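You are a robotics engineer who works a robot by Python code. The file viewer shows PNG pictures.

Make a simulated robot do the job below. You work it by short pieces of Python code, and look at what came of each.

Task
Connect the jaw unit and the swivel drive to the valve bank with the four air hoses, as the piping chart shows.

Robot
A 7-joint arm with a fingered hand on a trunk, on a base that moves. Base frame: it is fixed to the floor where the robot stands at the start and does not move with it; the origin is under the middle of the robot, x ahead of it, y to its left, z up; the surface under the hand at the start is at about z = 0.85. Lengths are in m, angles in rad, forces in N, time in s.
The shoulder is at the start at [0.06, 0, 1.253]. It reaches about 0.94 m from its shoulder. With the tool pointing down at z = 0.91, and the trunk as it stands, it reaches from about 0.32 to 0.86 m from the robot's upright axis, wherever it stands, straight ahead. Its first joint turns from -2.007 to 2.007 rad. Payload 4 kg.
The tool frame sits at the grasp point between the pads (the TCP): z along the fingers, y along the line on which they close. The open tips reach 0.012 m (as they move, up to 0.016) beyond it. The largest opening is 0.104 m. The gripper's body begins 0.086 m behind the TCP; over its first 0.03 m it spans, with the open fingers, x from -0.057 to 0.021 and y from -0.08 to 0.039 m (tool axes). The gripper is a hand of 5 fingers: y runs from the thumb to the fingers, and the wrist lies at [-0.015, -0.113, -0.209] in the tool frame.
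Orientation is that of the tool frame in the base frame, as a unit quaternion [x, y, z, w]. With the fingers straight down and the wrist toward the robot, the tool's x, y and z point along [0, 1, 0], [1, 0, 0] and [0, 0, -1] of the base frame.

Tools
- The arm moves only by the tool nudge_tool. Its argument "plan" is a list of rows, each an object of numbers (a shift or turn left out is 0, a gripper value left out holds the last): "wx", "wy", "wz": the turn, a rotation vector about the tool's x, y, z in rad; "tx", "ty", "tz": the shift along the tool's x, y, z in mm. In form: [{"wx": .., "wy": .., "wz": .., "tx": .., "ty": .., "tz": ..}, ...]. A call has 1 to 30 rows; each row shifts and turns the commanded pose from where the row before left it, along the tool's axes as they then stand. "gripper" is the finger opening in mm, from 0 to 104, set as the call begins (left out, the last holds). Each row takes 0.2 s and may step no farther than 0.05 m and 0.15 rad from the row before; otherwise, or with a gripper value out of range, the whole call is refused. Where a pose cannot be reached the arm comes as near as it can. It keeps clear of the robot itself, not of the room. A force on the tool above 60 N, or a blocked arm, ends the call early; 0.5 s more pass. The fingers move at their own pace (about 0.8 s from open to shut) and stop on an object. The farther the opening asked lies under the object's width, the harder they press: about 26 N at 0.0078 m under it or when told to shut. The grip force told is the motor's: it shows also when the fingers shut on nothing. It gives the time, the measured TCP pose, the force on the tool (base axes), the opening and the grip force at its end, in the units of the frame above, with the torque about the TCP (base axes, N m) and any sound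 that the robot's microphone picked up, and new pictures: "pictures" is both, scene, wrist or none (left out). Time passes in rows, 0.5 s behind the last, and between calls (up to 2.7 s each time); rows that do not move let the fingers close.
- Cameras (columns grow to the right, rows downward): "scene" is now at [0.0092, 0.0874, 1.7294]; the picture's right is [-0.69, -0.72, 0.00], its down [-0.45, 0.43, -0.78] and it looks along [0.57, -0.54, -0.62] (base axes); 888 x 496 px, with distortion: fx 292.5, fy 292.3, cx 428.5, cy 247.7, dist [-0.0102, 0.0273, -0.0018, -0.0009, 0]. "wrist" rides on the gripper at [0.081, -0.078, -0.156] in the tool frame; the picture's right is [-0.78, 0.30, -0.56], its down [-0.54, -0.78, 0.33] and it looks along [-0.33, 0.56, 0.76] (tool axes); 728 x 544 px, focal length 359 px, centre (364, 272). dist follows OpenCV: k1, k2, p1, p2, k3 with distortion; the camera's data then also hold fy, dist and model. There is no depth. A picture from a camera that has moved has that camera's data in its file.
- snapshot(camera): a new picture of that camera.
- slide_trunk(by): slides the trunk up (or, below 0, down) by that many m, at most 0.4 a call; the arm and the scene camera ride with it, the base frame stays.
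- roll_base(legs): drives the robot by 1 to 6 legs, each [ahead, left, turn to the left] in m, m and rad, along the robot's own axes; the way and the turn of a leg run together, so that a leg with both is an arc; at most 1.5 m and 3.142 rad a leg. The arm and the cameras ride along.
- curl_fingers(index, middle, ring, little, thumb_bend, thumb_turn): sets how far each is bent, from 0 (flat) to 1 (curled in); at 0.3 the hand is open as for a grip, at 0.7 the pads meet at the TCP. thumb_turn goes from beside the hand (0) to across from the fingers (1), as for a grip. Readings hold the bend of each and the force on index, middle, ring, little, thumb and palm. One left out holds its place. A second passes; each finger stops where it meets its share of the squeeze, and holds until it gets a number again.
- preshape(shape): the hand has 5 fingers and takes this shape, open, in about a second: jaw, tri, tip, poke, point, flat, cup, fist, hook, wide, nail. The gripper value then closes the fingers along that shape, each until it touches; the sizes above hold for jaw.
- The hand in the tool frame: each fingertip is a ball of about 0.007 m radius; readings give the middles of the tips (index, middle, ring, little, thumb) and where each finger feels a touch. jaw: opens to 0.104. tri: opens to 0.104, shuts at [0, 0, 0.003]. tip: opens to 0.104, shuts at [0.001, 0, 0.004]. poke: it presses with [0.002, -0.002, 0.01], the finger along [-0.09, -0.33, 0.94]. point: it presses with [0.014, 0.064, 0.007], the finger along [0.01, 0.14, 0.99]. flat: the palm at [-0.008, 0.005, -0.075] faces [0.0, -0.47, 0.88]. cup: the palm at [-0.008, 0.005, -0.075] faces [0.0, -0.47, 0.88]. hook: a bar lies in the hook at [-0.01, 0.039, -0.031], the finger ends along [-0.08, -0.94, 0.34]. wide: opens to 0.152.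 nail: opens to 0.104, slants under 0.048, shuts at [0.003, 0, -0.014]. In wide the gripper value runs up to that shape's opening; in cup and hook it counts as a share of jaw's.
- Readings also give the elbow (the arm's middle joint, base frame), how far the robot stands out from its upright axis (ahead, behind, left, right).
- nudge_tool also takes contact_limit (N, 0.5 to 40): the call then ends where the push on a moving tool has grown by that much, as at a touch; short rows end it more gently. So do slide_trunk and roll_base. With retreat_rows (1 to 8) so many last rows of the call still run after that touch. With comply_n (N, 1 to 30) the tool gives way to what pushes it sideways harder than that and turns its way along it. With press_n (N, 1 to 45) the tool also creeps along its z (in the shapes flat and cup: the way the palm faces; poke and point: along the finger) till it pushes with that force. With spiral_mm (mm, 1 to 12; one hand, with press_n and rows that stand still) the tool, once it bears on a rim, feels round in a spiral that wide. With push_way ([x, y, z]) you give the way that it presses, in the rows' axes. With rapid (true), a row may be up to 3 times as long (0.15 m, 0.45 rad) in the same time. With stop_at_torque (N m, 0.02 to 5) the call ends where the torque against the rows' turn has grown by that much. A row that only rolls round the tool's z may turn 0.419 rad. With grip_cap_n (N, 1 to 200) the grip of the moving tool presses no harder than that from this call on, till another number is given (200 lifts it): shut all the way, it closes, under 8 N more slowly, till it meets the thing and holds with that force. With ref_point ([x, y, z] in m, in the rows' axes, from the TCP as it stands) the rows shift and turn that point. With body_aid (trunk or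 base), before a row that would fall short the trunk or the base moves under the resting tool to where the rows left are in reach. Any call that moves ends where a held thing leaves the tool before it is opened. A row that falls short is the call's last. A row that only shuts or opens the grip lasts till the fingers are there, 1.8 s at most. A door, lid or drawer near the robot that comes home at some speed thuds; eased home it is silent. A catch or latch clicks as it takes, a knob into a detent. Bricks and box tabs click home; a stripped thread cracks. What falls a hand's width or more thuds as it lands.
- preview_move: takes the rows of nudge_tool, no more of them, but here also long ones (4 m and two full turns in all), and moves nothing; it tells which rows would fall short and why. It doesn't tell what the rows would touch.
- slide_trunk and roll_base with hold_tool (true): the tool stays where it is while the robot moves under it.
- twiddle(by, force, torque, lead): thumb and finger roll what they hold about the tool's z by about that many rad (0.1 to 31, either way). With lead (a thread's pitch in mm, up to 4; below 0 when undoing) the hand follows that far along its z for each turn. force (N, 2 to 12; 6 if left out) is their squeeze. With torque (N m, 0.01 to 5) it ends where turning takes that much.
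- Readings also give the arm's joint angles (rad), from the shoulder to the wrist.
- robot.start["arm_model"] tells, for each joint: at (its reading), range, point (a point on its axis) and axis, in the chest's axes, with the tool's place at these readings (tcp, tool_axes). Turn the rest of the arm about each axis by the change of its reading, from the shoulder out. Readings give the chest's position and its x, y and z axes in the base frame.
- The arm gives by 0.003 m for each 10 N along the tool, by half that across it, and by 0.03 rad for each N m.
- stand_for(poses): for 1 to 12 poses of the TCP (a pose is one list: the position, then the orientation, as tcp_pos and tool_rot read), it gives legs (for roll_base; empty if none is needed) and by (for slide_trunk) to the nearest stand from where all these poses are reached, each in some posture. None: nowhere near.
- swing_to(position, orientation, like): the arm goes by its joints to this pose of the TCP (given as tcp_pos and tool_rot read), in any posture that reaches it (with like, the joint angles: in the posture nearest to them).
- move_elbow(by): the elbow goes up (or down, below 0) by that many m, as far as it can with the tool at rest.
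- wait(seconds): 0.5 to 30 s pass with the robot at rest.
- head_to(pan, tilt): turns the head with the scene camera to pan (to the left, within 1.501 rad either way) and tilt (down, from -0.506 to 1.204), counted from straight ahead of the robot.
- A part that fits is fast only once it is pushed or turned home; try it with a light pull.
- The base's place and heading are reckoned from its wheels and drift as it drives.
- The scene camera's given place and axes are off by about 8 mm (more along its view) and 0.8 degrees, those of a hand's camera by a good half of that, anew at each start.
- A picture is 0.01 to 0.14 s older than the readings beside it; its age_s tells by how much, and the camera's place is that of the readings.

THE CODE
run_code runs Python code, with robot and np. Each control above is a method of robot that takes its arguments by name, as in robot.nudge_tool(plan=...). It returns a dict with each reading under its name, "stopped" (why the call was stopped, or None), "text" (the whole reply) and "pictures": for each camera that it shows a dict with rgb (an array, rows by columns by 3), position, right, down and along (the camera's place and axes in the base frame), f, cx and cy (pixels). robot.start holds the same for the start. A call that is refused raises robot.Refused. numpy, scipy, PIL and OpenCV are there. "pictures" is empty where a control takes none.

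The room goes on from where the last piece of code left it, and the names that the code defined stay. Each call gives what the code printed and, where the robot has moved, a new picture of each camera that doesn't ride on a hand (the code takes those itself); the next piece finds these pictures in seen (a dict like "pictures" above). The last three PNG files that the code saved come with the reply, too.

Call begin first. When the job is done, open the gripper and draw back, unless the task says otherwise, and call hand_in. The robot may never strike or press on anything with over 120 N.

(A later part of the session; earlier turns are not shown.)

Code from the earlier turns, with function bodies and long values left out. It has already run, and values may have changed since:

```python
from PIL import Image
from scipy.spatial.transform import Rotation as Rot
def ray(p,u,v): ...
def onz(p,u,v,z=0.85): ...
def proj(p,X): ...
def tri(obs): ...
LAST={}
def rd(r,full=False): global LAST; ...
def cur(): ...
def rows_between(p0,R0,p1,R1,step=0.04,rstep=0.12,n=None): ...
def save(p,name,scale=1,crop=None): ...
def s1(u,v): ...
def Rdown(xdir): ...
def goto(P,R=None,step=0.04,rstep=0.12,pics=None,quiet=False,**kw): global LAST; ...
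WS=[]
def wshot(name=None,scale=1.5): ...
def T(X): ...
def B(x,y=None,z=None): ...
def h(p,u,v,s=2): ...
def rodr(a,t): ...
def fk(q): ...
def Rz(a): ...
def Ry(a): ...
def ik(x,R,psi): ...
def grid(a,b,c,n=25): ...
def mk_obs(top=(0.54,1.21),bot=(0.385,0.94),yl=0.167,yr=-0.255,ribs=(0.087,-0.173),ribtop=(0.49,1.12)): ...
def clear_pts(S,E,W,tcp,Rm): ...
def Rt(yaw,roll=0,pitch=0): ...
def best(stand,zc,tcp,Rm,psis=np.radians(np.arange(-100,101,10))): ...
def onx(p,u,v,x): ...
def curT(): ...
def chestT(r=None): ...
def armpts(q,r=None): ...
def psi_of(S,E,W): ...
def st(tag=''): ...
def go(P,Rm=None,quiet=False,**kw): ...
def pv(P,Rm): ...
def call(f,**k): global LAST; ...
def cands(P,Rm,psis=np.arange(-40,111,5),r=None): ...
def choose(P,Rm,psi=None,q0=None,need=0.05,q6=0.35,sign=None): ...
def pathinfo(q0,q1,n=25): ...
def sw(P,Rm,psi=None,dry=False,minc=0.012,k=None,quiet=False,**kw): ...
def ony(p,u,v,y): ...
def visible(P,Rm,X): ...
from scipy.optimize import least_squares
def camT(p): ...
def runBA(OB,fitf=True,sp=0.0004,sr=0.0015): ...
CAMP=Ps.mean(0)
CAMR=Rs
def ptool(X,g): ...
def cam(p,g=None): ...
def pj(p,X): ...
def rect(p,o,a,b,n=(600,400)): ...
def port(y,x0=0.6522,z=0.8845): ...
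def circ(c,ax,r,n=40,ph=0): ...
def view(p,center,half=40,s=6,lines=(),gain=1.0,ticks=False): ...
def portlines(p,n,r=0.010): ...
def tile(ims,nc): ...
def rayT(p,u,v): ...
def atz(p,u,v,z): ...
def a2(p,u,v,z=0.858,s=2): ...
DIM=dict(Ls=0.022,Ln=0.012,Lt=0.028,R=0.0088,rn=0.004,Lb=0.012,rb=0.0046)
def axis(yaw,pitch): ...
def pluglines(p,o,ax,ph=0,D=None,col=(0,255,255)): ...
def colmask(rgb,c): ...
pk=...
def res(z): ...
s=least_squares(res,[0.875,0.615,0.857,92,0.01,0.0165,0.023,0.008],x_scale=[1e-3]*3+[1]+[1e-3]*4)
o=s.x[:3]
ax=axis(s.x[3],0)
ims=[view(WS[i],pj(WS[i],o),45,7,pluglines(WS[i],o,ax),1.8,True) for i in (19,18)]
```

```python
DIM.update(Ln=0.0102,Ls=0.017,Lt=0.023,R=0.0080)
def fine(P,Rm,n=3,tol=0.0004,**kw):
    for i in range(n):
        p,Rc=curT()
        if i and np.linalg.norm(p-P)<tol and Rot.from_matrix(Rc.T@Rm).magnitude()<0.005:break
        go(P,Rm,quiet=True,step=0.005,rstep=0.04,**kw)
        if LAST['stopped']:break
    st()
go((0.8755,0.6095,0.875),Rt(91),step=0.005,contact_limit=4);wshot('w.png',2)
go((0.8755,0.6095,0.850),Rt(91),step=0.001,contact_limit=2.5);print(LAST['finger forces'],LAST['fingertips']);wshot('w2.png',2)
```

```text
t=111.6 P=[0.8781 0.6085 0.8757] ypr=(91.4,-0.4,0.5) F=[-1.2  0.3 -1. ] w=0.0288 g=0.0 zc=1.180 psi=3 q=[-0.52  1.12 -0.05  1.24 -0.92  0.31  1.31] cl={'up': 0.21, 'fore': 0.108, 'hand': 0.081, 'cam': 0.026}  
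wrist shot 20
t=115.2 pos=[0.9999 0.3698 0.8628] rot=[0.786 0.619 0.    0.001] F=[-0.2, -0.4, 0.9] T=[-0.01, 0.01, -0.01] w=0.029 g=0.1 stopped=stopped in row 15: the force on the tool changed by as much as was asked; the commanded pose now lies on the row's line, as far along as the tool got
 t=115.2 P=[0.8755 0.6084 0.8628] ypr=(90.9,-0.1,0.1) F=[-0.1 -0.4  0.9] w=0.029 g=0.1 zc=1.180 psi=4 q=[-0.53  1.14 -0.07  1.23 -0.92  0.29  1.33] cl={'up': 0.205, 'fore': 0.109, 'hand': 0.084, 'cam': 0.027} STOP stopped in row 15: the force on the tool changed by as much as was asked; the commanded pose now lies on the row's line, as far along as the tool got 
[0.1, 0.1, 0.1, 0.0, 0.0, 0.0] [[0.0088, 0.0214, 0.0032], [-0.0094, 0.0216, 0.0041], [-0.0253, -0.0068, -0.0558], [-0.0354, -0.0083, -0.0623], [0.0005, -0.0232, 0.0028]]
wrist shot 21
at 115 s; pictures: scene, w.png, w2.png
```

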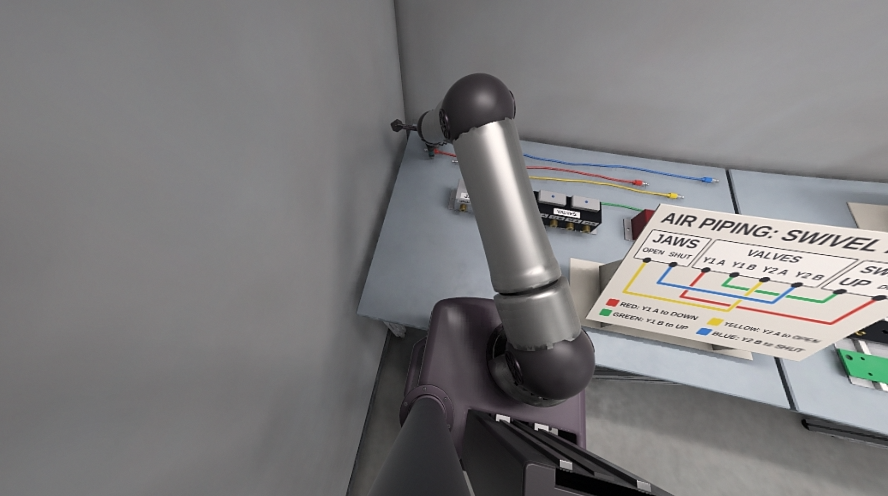

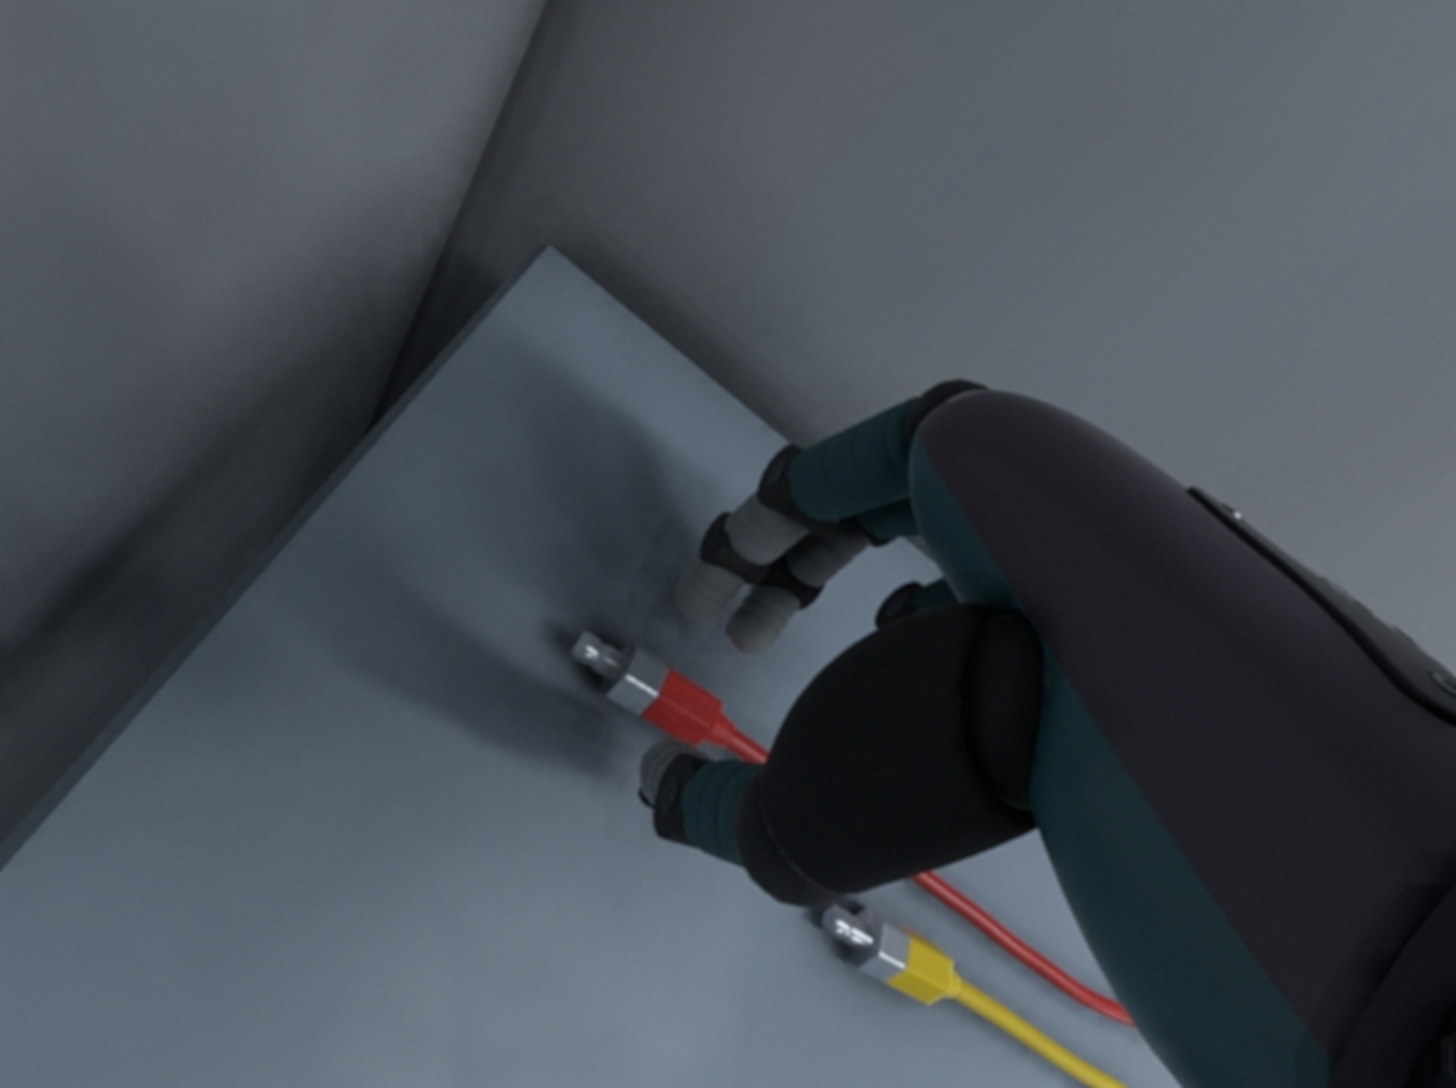

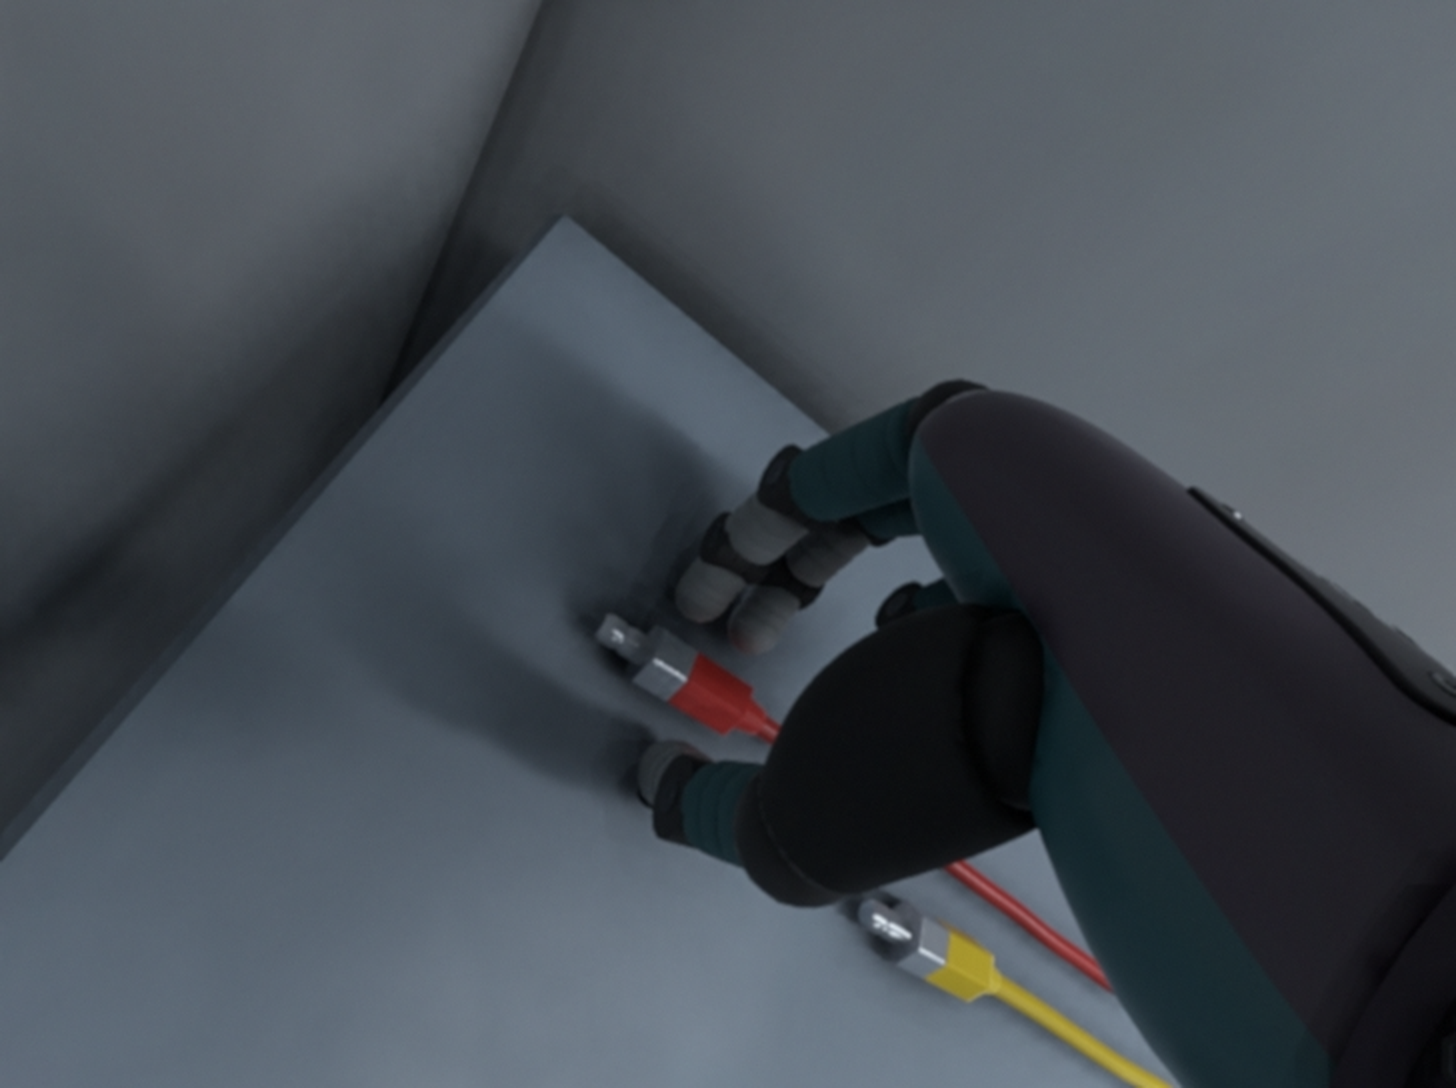

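```python
def toolT(p):
    c,Rm=camT(p);R=Rm@CAMR.T;return c-R@CAMP,R
def info():
    print({k:LAST[k] for k in LAST if k in('finger forces','gripper_width','grasp_force') or 'touch' in k},LAST['fingertips'][:2],LAST['fingertips'][4])
p=WS[21];o=np.array([0.8745,0.6140,0.857]);ims=[view(p,pj(p,o),55,6,pluglines(p,o,axis(91,0)),1.8,True)]
print(toolT(p)[0])
call('nudge_tool',plan=[{}]*6,gripper=0);st();info();print(LAST['text'])
p=wshot();ims.append(view(p,pj(p,o),55,6,pluglines(p,o,axis(91,0)),1.8,True))
Image.fromarray(tile(ims,2)).save('w.png')
```

```text
[0.8747 0.6085 0.8626]
 t=117.6 P=[0.876  0.6078 0.8644] ypr=(90.9,0.0,0.2) F=[-0.4  0.6  2.2] w=0.0078 g=5.4 zc=1.180 psi=4 q=[-0.53  1.14 -0.07  1.23 -0.92  0.3   1.33] cl={'up': 0.205, 'fore': 0.108, 'hand': 0.083, 'cam': 0.028}  
{'gripper_width': 0.0078, 'grasp_force': 5.4, 'finger forces': [3.7, 1.8, 0.0, 0.1, 4.8, 0.1], 'touch': [[0.0094, 0.0042, 0.0078], [-0.0087, 0.0055, 0.0067], None, None, [-0.0002, -0.0107, 0.0062]]} [[0.0094, 0.0085, 0.0052], [-0.0081, 0.0096, 0.0033]] [0.0007, -0.0162, 0.0031]
t: 117.6
tcp_pos: [1.0003, 0.3691, 0.8644]
tool_rot: [0.786, 0.619, 0.001, 0.001]
ft_force: [-0.2, 0.7, 2.2]
mean force: [0.06, 0.32, 1.63]
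wrist_torque: [0.0, -0.02, 0.0]
gripper_width: 0.0078
grasp_force: 5.4
shape: tri
bend: [0.67, 0.69, 0.98, 0.99, 0.64, 1.0]
finger forces: [3.7, 1.8, 0.0, 0.1, 4.8, 0.1]
fingertips: [[0.0094, 0.0085, 0.0052], [-0.0081, 0.0096, 0.0033], [-0.025, -0.006, -0.0586], [-0.0358, -0.0085, -0.066], [0.0007, -0.0162, 0.0031]]
touch: [[0.0094, 0.0042, 0.0078], [-0.0087, 0.0055, 0.0067], -, -, [-0.0002, -0.0107, 0.0062]]
joint angles: [-0.534, 1.141, -0.068, 1.234, -0.922, 0.295, 1.332]
elbow: [0.6422, 0.3368, 1.3235]
joints allow a turn about the tool's z of: [1.222, -1.92]
trunk travel left (down, up): [-0.76, 0.23]
robot x, y, heading: [0.2842, 0.2648, -0.254]
stands out: [0.722, 0.276, 0.318, 0.276]
chest position: [0.2817, 0.2668, 1.1803]
chest axes: [[0.9668, -0.2555, -0.0017], [0.2555, 0.9668, -0.0016], [0.002, 0.0011, 1.0]]
head pan, tilt: [0.202, 1.152]
wrist shot 22
at 118 s; pictures: scene, w.png
```

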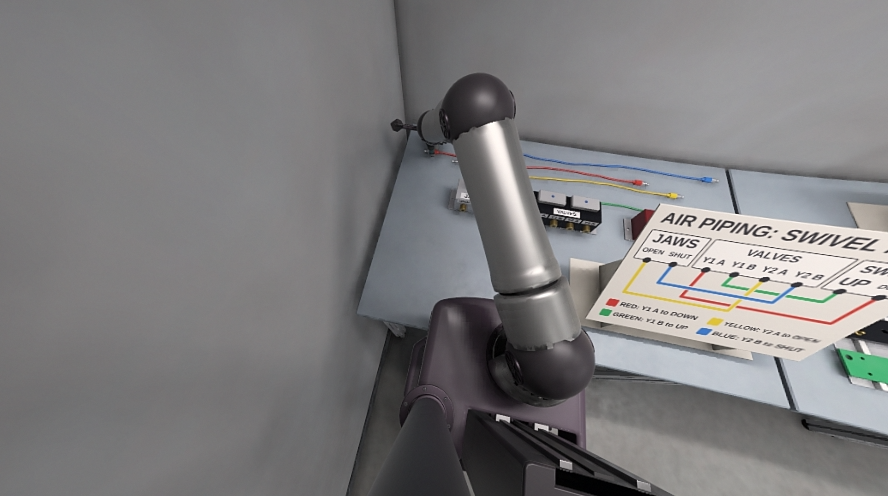

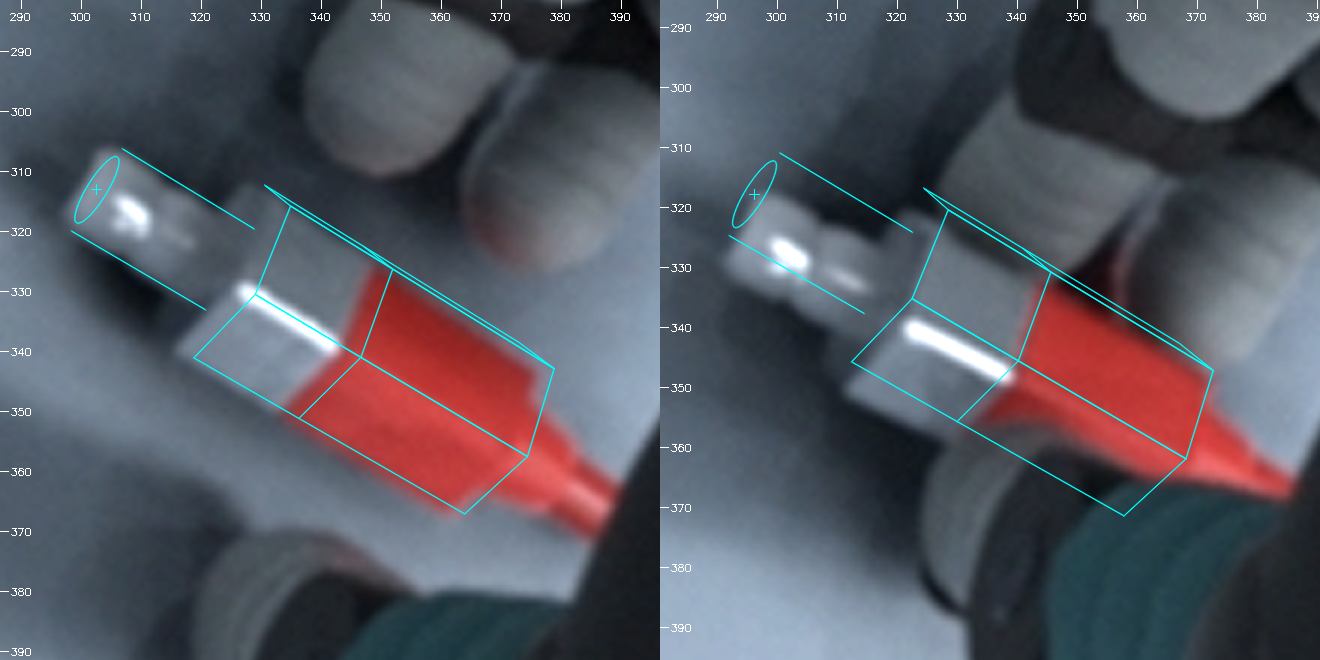

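```python
call('nudge_tool',plan=[{}]*3,gripper=24);st();info()
call('nudge_tool',plan=[{}]*8,press_n=7);st();info();print(LAST.get('mean force'))
call('nudge_tool',plan=[{}]*8,gripper=0,press_n=7);st();info();print(LAST.get('mean force'))
p=wshot();Image.fromarray(view(p,(335,340),70,7,[],1.8,True)).save('w.png')
```

```text
t=119.0 P=[0.8756 0.6077 0.8626] ypr=(91.0,-0.1,0.1) F=[0.7 0.9 1.1] w=0.0252 g=0.1 zc=1.180 psi=4 q=[-0.53  1.14 -0.07  1.23 -0.92  0.29  1.33] cl={'up': 0.205, 'fore': 0.108, 'hand': 0.084, 'cam': 0.028}  
{'gripper_width': 0.0252, 'grasp_force': 0.1, 'finger forces': [0.0, 0.1, 0.1, 0.0, 0.4, 0.0], 'touch': [None, None, None, None, [0.0039, -0.0235, 0.0119]]} [[0.0088, 0.0191, 0.0038], [-0.0092, 0.0192, 0.003]] [0.0, -0.02, 0.0029]
 t=121.2 P=[0.8761 0.6077 0.8621] ypr=(91.1,0.1,-0.1) F=[-2.2 -0.9  5.2] w=0.0259 g=0.1 zc=1.179 psi=3 q=[-0.52  1.15 -0.06  1.23 -0.92  0.3   1.32] cl={'up': 0.208, 'fore': 0.109, 'hand': 0.083, 'cam': 0.028}  
{'gripper_width': 0.0259, 'grasp_force': 0.1, 'finger forces': [0.0, 0.0, 0.0, 0.1, 6.3, 0.0], 'touch': [None, None, None, None, [0.0038, -0.023, 0.012]]} [[0.0088, 0.0191, 0.0038], [-0.0092, 0.0192, 0.003]] [0.0, -0.02, 0.0029]
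[-0.85, 0.53, 6.48]
 t=123.8 P=[0.8761 0.608  0.8625] ypr=(90.9,0.1,0.1) F=[-0.6  0.3  5.5] w=0.0098 g=4.8 zc=1.179 psi=3 q=[-0.53  1.15 -0.06  1.23 -0.92  0.3   1.32] cl={'up': 0.207, 'fore': 0.109, 'hand': 0.083, 'cam': 0.027}  
{'gripper_width': 0.0098, 'grasp_force': 4.8, 'finger forces': [3.3, 2.7, 0.0, 0.1, 8.4, 0.0], 'touch': [[0.0087, 0.0052, 0.0061], [-0.0096, 0.0055, 0.0064], None, None, [-0.0004, -0.0112, 0.0056]]} [[0.0098, 0.0108, 0.0043], [-0.0077, 0.0114, 0.0035]] [-0.0004, -0.0148, 0.0032]
[-1.6, 0.42, 6.88]
wrist shot 23
at 124 s; pictures: scene, w.png
```

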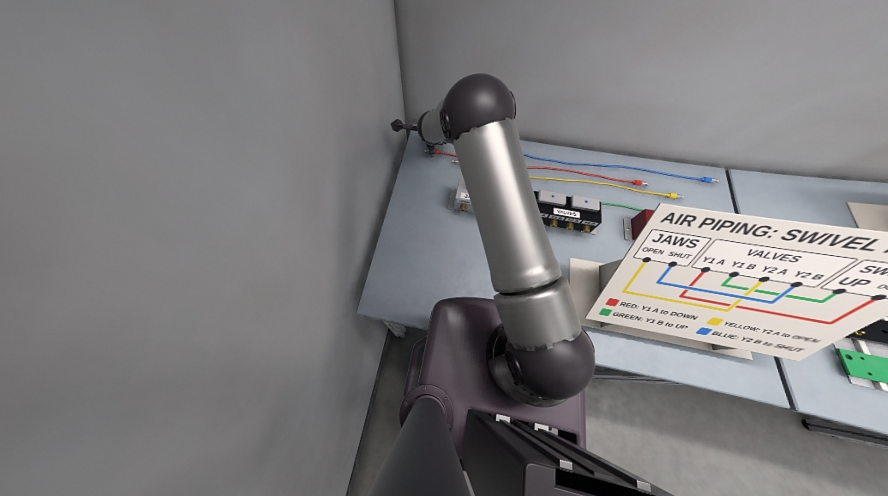

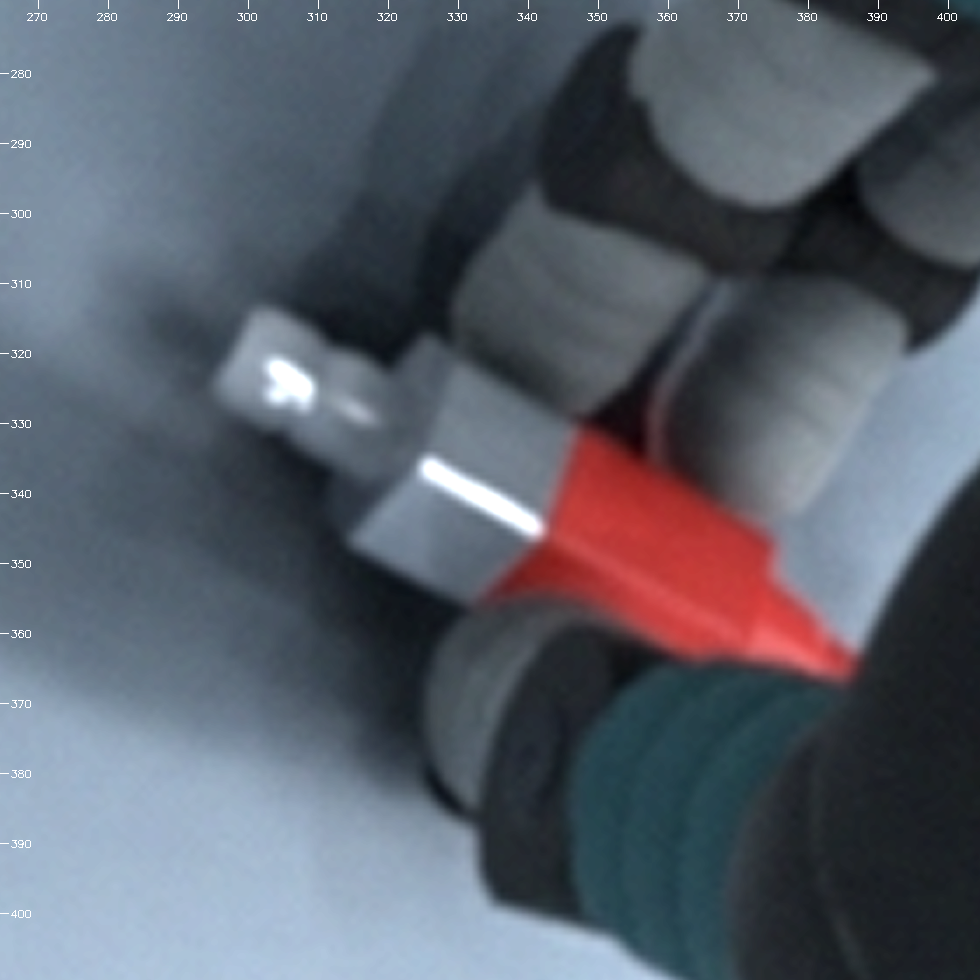

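```python
go((0.876,0.606,0.89),Rt(91),step=0.005);info()
p=wshot();ims=[view(p,(335,340),60,5,[],1.8,True)]
call('nudge_tool',plan=[{}]*8,gripper=0);st();info()
p=wshot();ims.append(view(p,(335,340),60,5,[],1.8,True))
Image.fromarray(tile(ims,2)).save('w.png')
```

```text
t=125.4 P=[0.8759 0.6066 0.8869] ypr=(91.0,-0.1,0.1) F=[ 0.1 -1.3 -0.4] w=0.0095 g=5.2 zc=1.180 psi=2 q=[-0.51  1.09 -0.03  1.25 -0.9   0.33  1.28] cl={'up': 0.216, 'fore': 0.109, 'hand': 0.083, 'cam': 0.029}  
{'gripper_width': 0.0095, 'grasp_force': 5.2, 'finger forces': [2.6, 1.8, 0.0, 0.1, 4.3, 0.0], 'touch': [[0.0096, 0.0067, 0.0066], [-0.0092, 0.0071, 0.0059], None, None, [0.0, -0.0092, 0.0058]]} [[0.0098, 0.0108, 0.0043], [-0.0081, 0.0111, 0.0042]] [-0.0004, -0.0148, 0.0032]
wrist shot 24
 t=127.1 P=[0.876  0.6068 0.8866] ypr=(91.0,-0.1,0.1) F=[-0.2 -0.3 -0.4] w=0.0094 g=5.5 zc=1.180 psi=2 q=[-0.51  1.09 -0.03  1.25 -0.9   0.33  1.28] cl={'up': 0.216, 'fore': 0.109, 'hand': 0.083, 'cam': 0.028}  
{'gripper_width': 0.0094, 'grasp_force': 5.5, 'finger forces': [2.5, 1.6, 0.0, 0.0, 3.9, 0.1], 'touch': [[0.0088, 0.0063, 0.0074], [-0.0074, 0.0057, 0.0059], None, None, [0.0012, -0.0088, 0.0059]]} [[0.0098, 0.0108, 0.0043], [-0.0081, 0.0111, 0.0042]] [-0.0004, -0.0148, 0.0032]
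wrist shot 25
at 127 s; pictures: scene, w.png
```

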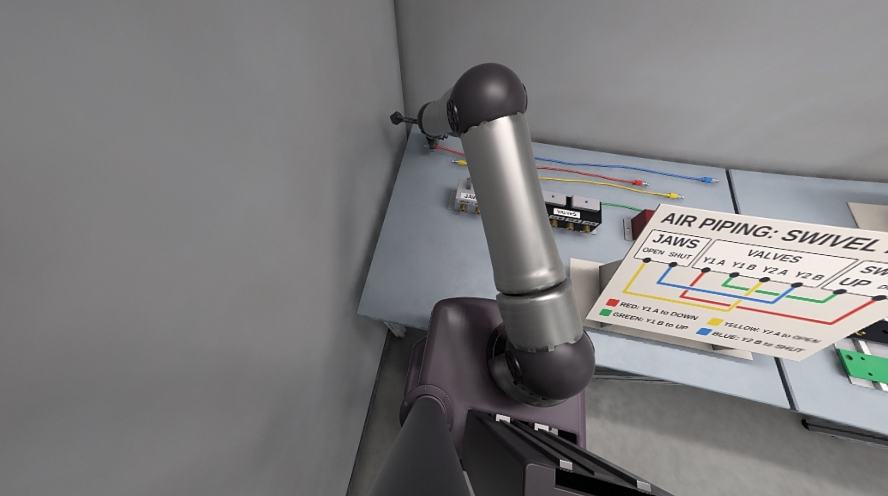

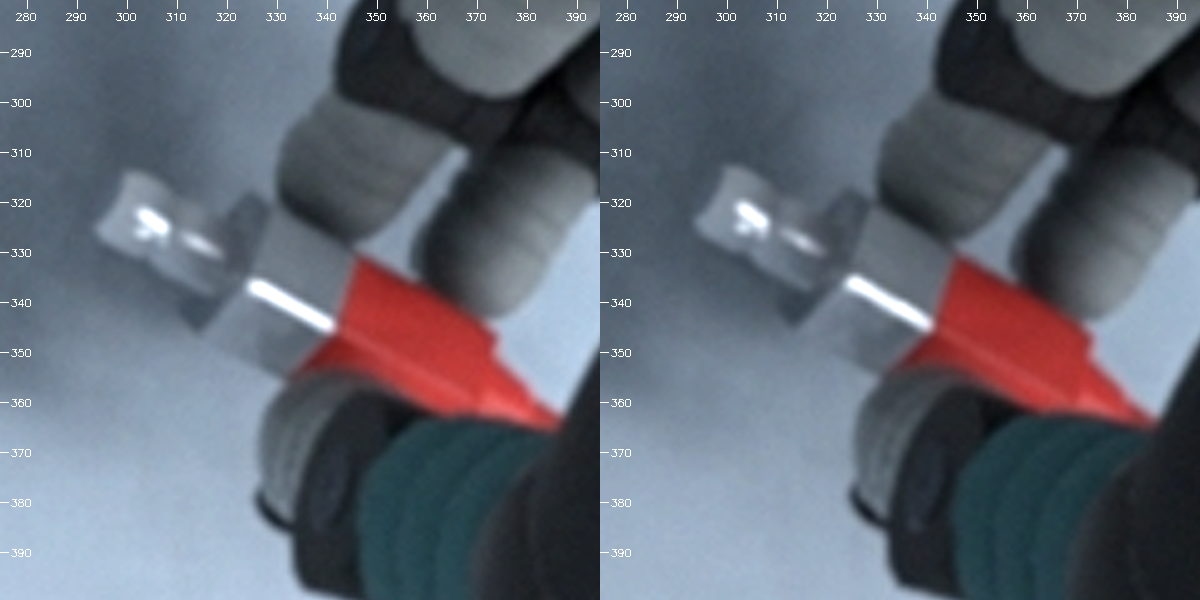

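```python
go((0.876,0.607,0.8635),Rt(91),step=0.004,contact_limit=3)
call('nudge_tool',plan=[{}]*3,gripper=28)
go((0.872,0.600,0.91),Rt(91),step=0.015)
call('preshape',shape='nail');print(LAST['fingertips'],LAST['bend'],LAST['gripper_width'])
for g in (40,28,16,4,28):
    call('nudge_tool',plan=[{}]*4,gripper=g);print(g,LAST['fingertips'],LAST['bend'],LAST['gripper_width'])
    if g==16: wshot('w2.png',2)
wshot('w.png',2)
```

```text
t=128.7 P=[0.8758 0.6062 0.8649] ypr=(91.0,-0.2,0.0) F=[ 0.4  0.3 -0.2] w=0.0094 g=4.8 zc=1.180 psi=4 q=[-0.53  1.14 -0.07  1.24 -0.9   0.3   1.31] cl={'up': 0.207, 'fore': 0.11, 'hand': 0.083, 'cam': 0.029}  
 t=132.0 P=[0.8721 0.6013 0.9099] ypr=(91.0,-0.2,0.0) F=[ 1.  -0.2  0.6] w=0.0275 g=0.1 zc=1.180 psi=1 q=[-0.49  1.03 -0.02  1.3  -0.88  0.34  1.23] cl={'up': 0.225, 'fore': 0.116, 'hand': 0.087, 'cam': 0.034}  
[[0.0022, 0.057, 0.002], [-0.0104, -0.0034, -0.0426], [-0.0245, -0.0067, -0.056], [-0.0359, -0.0075, -0.0623], [0.0008, -0.0599, 0.0026]] [0.31, 0.9, 0.95, 0.96, 0.34, 0.98] 0.0916
40 [[0.0014, 0.0263, -0.0139], [-0.0088, -0.0036, -0.047], [-0.0252, -0.0071, -0.0548], [-0.0357, -0.0076, -0.0607], [0.0003, -0.0283, -0.0153]] [0.64, 0.93, 0.95, 0.96, 0.43, 1.0] 0.0402
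28 [[0.0018, 0.0208, -0.0131], [-0.0088, -0.0036, -0.047], [-0.0252, -0.0071, -0.0548], [-0.0366, -0.0082, -0.0615], [0.0023, -0.0221, -0.0158]] [0.71, 0.93, 0.95, 0.96, 0.5, 1.0] 0.0272
16 [[0.0028, 0.0145, -0.0139], [-0.0088, -0.0036, -0.047], [-0.0252, -0.0071, -0.0548], [-0.0368, -0.0082, -0.0619], [0.0029, -0.0166, -0.0152]] [0.73, 0.93, 0.95, 0.96, 0.5, 1.0] 0.0152
wrist shot 26
4 [[0.0042, 0.01, -0.0126], [-0.0088, -0.0036, -0.047], [-0.0252, -0.0071, -0.0548], [-0.0367, -0.0078, -0.0617], [0.0032, -0.01, -0.0149]] [0.74, 0.93, 0.95, 0.96, 0.5, 1.0] 0.0044
28 [[0.0026, 0.0219, -0.0131], [-0.0088, -0.0036, -0.047], [-0.025, -0.0074, -0.0565], [-0.0367, -0.0078, -0.0617], [0.0027, -0.0213, -0.0151]] [0.7, 0.93, 0.95, 0.96, 0.5, 1.0] 0.0275
wrist shot 27
at 141 s; pictures: scene, w2.png, w.png
```

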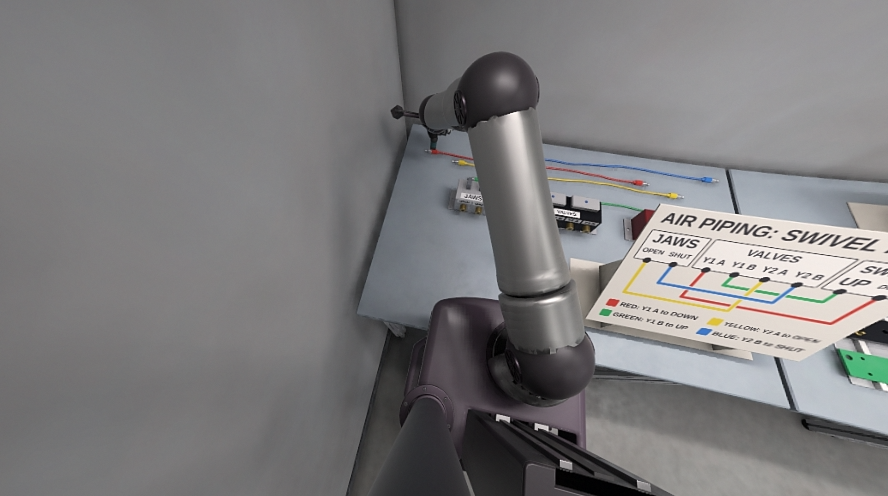

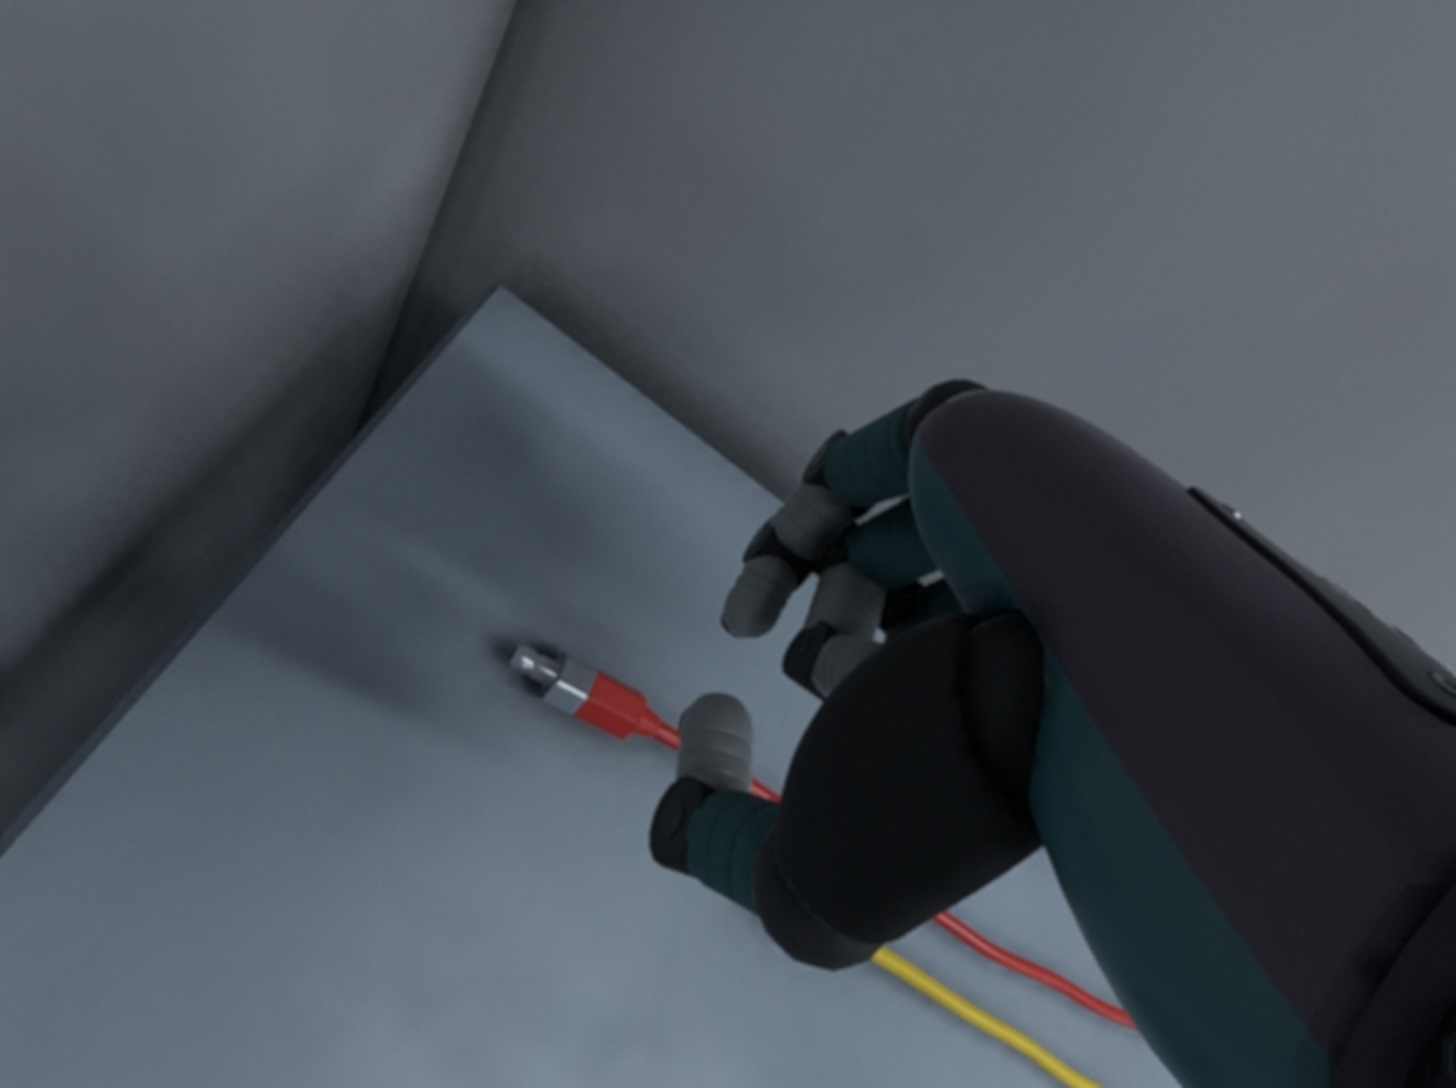

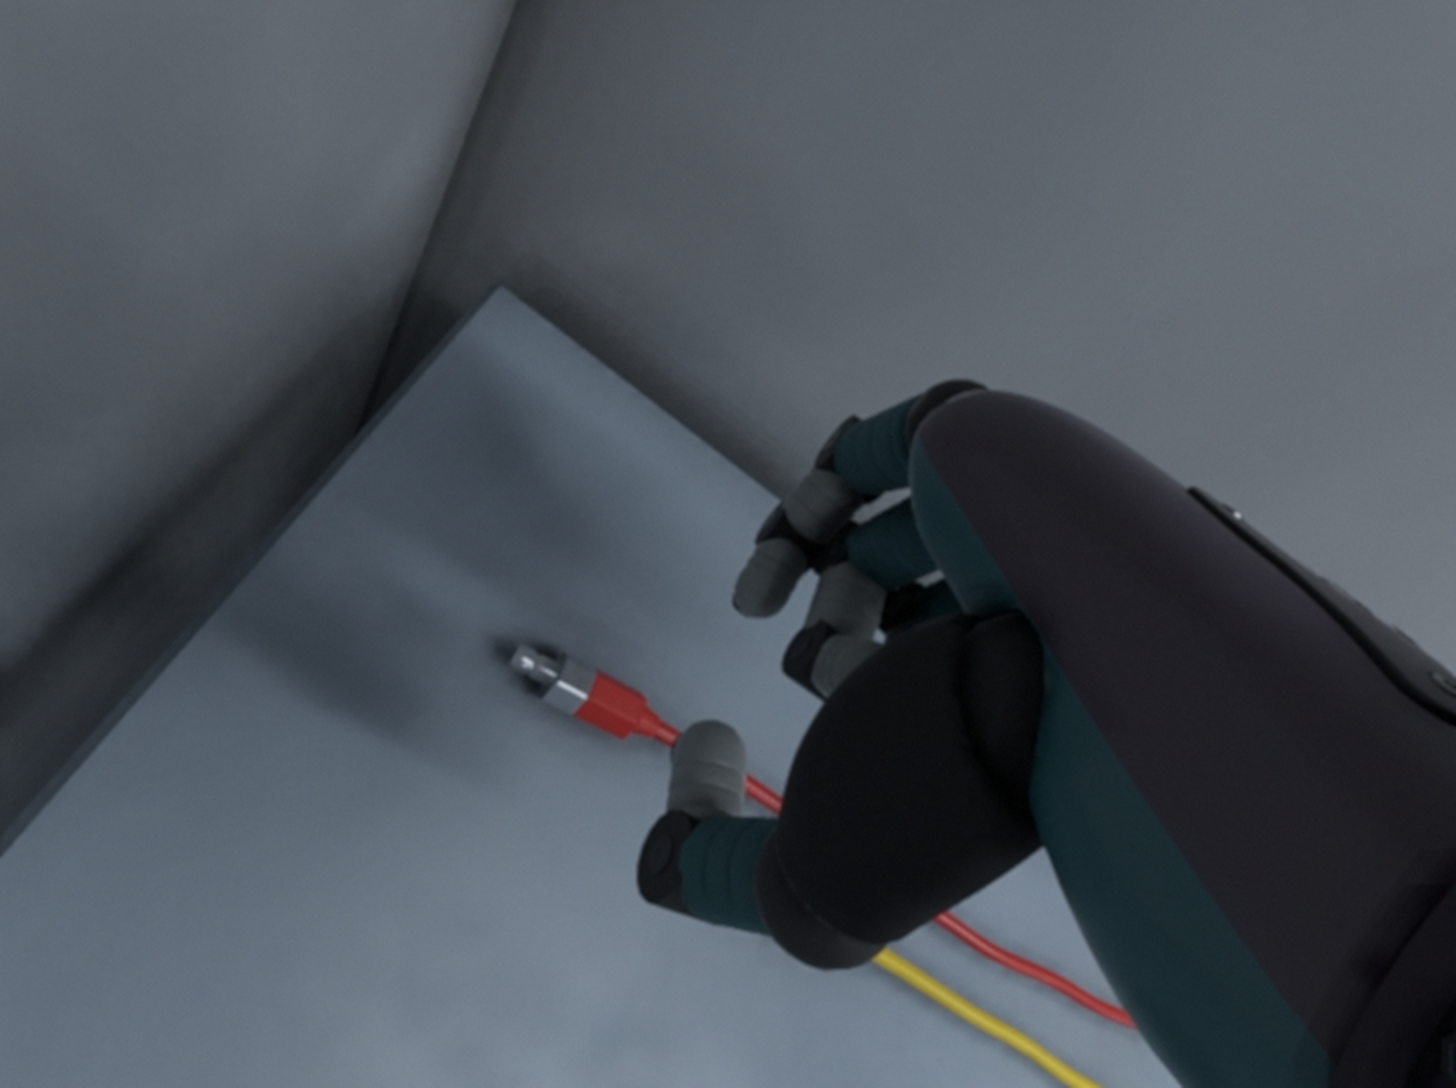

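```python
p=WS[-1]
def sleeve_guess(p,col,near=None,thr=0.12,z=0.857):
    """rough pose of a lying plug from the colour mask: gives sleeve front (origin) and yaw"""
    pass
o=a2(p,584,693,0.857);t=a2(p,515,655,0.857);print(o,t,np.degrees(np.arctan2(*(t-o)[1::-1])))
o=np.array([0.8735,0.6140,0.857]);yaw=91.5
ims=[view(p,pj(p,o),55,6,pluglines(p,o,axis(yaw,0)),1.8,True)]
Rm=Rt(yaw);P=o-0.004*axis(yaw,0)-Rm@np.array([0.0027,0,0]);print(P)
go((P[0],P[1],0.86),Rm,step=0.006,contact_limit=4)
go((P[0],P[1],0.838),Rm,step=0.0015,contact_limit=2.5);info()
p=wshot();ims.append(view(p,(350,335),55,6,pluglines(p,o,axis(yaw,0)),1.8,True))
Image.fromarray(tile(ims,2)).save('w.png')
```

```text
[0.8715 0.6122 0.857 ] [0.871  0.6353 0.857 ] 91.1753268075189
[0.8737 0.6073 0.857 ]
 t=143.5 P=[0.8732 0.606  0.8602] ypr=(91.4,0.1,-0.3) F=[-0.7  0.3 -0.1] w=0.0275 g=0.0 zc=1.180 psi=4 q=[-0.54  1.14 -0.08  1.25 -0.88  0.27  1.3 ] cl={'up': 0.204, 'fore': 0.111, 'hand': 0.085, 'cam': 0.03}  
t=146.9 pos=[0.9972 0.3697 0.8445] rot=[ 0.783  0.622 -0.001 -0.003] F=[-1.1, 0.6, 1.5] T=[0.0, -0.04, 0.0] w=0.028 g=0.2 stopped=stopped in row 14: the force on the tool changed by as much as was asked; the commanded pose now lies on the row's line, as far along as the tool got
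 t=146.9 P=[0.8729 0.6076 0.8445] ypr=(91.4,0.1,-0.3) F=[-1.2  0.3  1.5] w=0.028 g=0.2 zc=1.179 psi=5 q=[-0.55  1.18 -0.1   1.22 -0.9   0.26  1.34] cl={'up': 0.198, 'fore': 0.11, 'hand': 0.086, 'cam': 0.029} STOP stopped in row 14: the force on the tool changed by as much as was asked; the commanded pose now lies on the row's line, as far along as the tool got 
{'gripper_width': 0.028, 'grasp_force': 0.2, 'finger forces': [1.3, 0.1, 0.0, 0.1, 0.0, 0.1], 'touch': [[0.0061, 0.0173, -0.0067], None, None, None, None]} [[0.0021, 0.0212, -0.0142], [-0.0088, -0.0036, -0.047]] [0.0027, -0.0213, -0.0151]
wrist shot 28
at 147 s; pictures: scene, w.png
```

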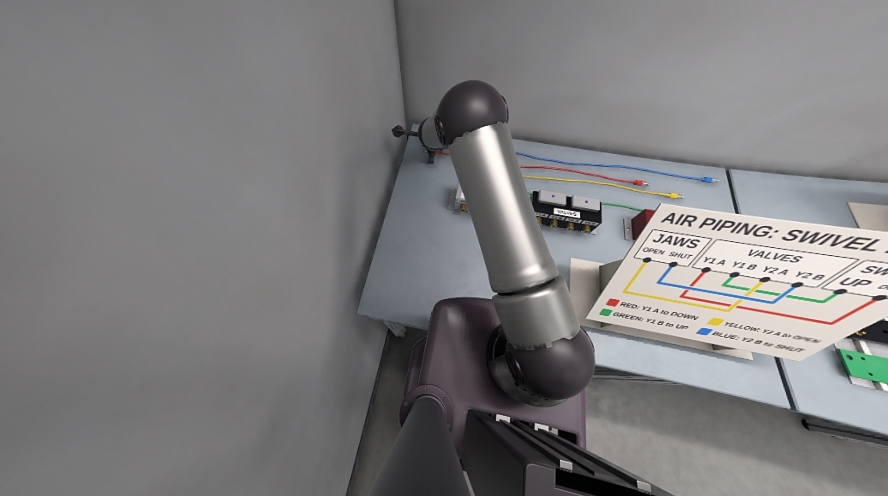

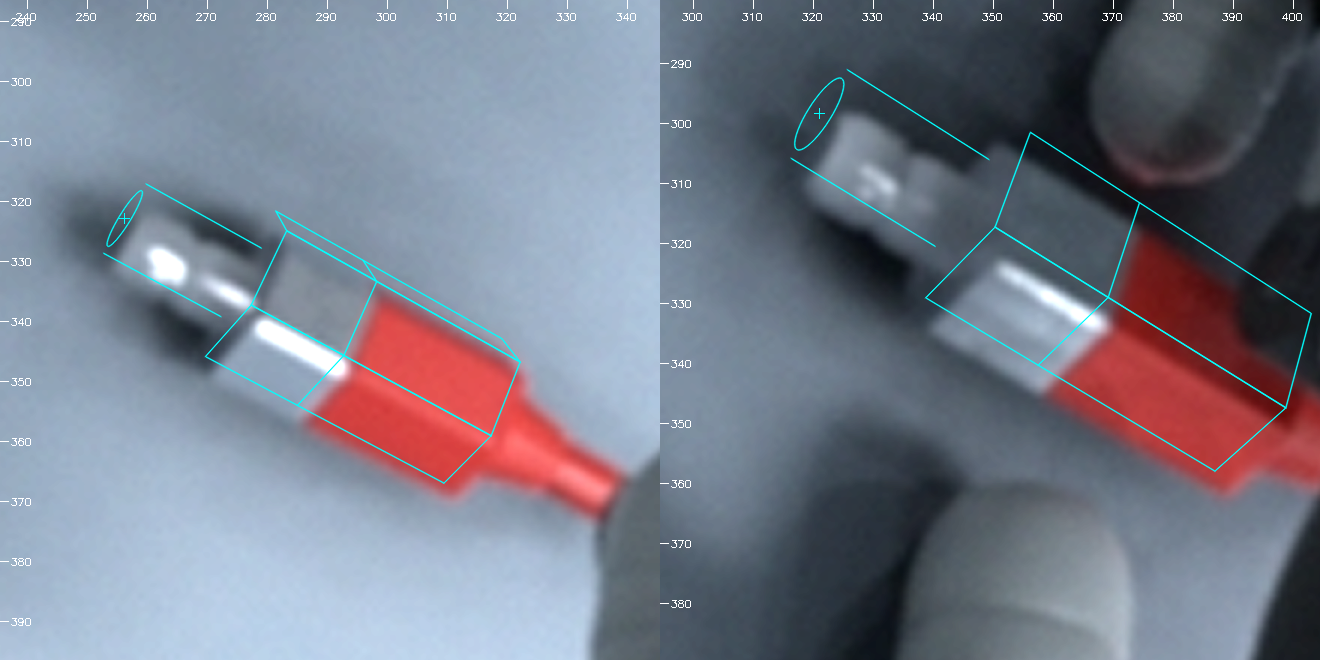

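```python
call('nudge_tool',plan=[dict(ty=-0.7)]+[{}]*3,press_n=3);st();info()
call('nudge_tool',plan=[{}]*8,gripper=0,press_n=3);st();info()
p=wshot();ims=[view(p,(355,330),55,6,[],1.8,True)]
go((0.872,0.607,0.875),Rt(91.5),step=0.006);info()
p=wshot();ims.append(view(p,(355,330),55,6,[],1.8,True))
Image.fromarray(tile(ims,2)).save('w.png')
```

```text
t=147.9 P=[0.8722 0.6077 0.8432] ypr=(91.4,0.1,-0.3) F=[0.1 0.9 1.8] w=0.028 g=0.1 zc=1.179 psi=6 q=[-0.55  1.18 -0.1   1.23 -0.9   0.26  1.34] cl={'up': 0.198, 'fore': 0.11, 'hand': 0.086, 'cam': 0.029}  
{'gripper_width': 0.028, 'grasp_force': 0.1, 'finger forces': [2.4, 0.0, 0.1, 0.0, 0.0, 0.0], 'touch': [[0.006, 0.0171, -0.007], None, None, None, None]} [[0.0021, 0.0212, -0.0142], [-0.0088, -0.0036, -0.047]] [0.0027, -0.0213, -0.0151]
 t=151.3 P=[0.8728 0.6083 0.8426] ypr=(91.5,0.4,0.3) F=[-1.1  0.5  3.7] w=0.0093 g=25.8 zc=1.179 psi=7 q=[-0.56  1.18 -0.12  1.23 -0.91  0.24  1.36] cl={'up': 0.194, 'fore': 0.111, 'hand': 0.086, 'cam': 0.029}  
{'gripper_width': 0.0093, 'grasp_force': 25.8, 'finger forces': [21.7, 0.1, 0.0, 0.1, 23.3, 0.0], 'touch': [[0.0034, 0.0058, -0.0149], None, None, None, [0.0027, -0.0093, -0.0142]]} [[0.0035, 0.0104, -0.015], [-0.0076, -0.0028, -0.0595]] [0.0028, -0.0123, -0.0164]
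wrist shot 29
 t=153.0 P=[0.8735 0.6073 0.8741] ypr=(91.4,-0.1,-0.5) F=[ 0.1 -0.6 -0.3] w=0.0091 g=25.5 zc=1.179 psi=3 q=[-0.52  1.11 -0.05  1.25 -0.88  0.3   1.27] cl={'up': 0.211, 'fore': 0.111, 'hand': 0.085, 'cam': 0.028}  
{'gripper_width': 0.0091, 'grasp_force': 25.5, 'finger forces': [21.0, 0.0, 0.0, 0.1, 21.0, 0.1], 'touch': [[0.0029, 0.0057, -0.0151], None, None, None, [0.0032, -0.0086, -0.0141]]} [[0.0035, 0.0104, -0.015], [-0.0076, -0.0028, -0.0595]] [0.0031, -0.0136, -0.0151]
wrist shot 30
at 153 s; pictures: scene, w.png
```

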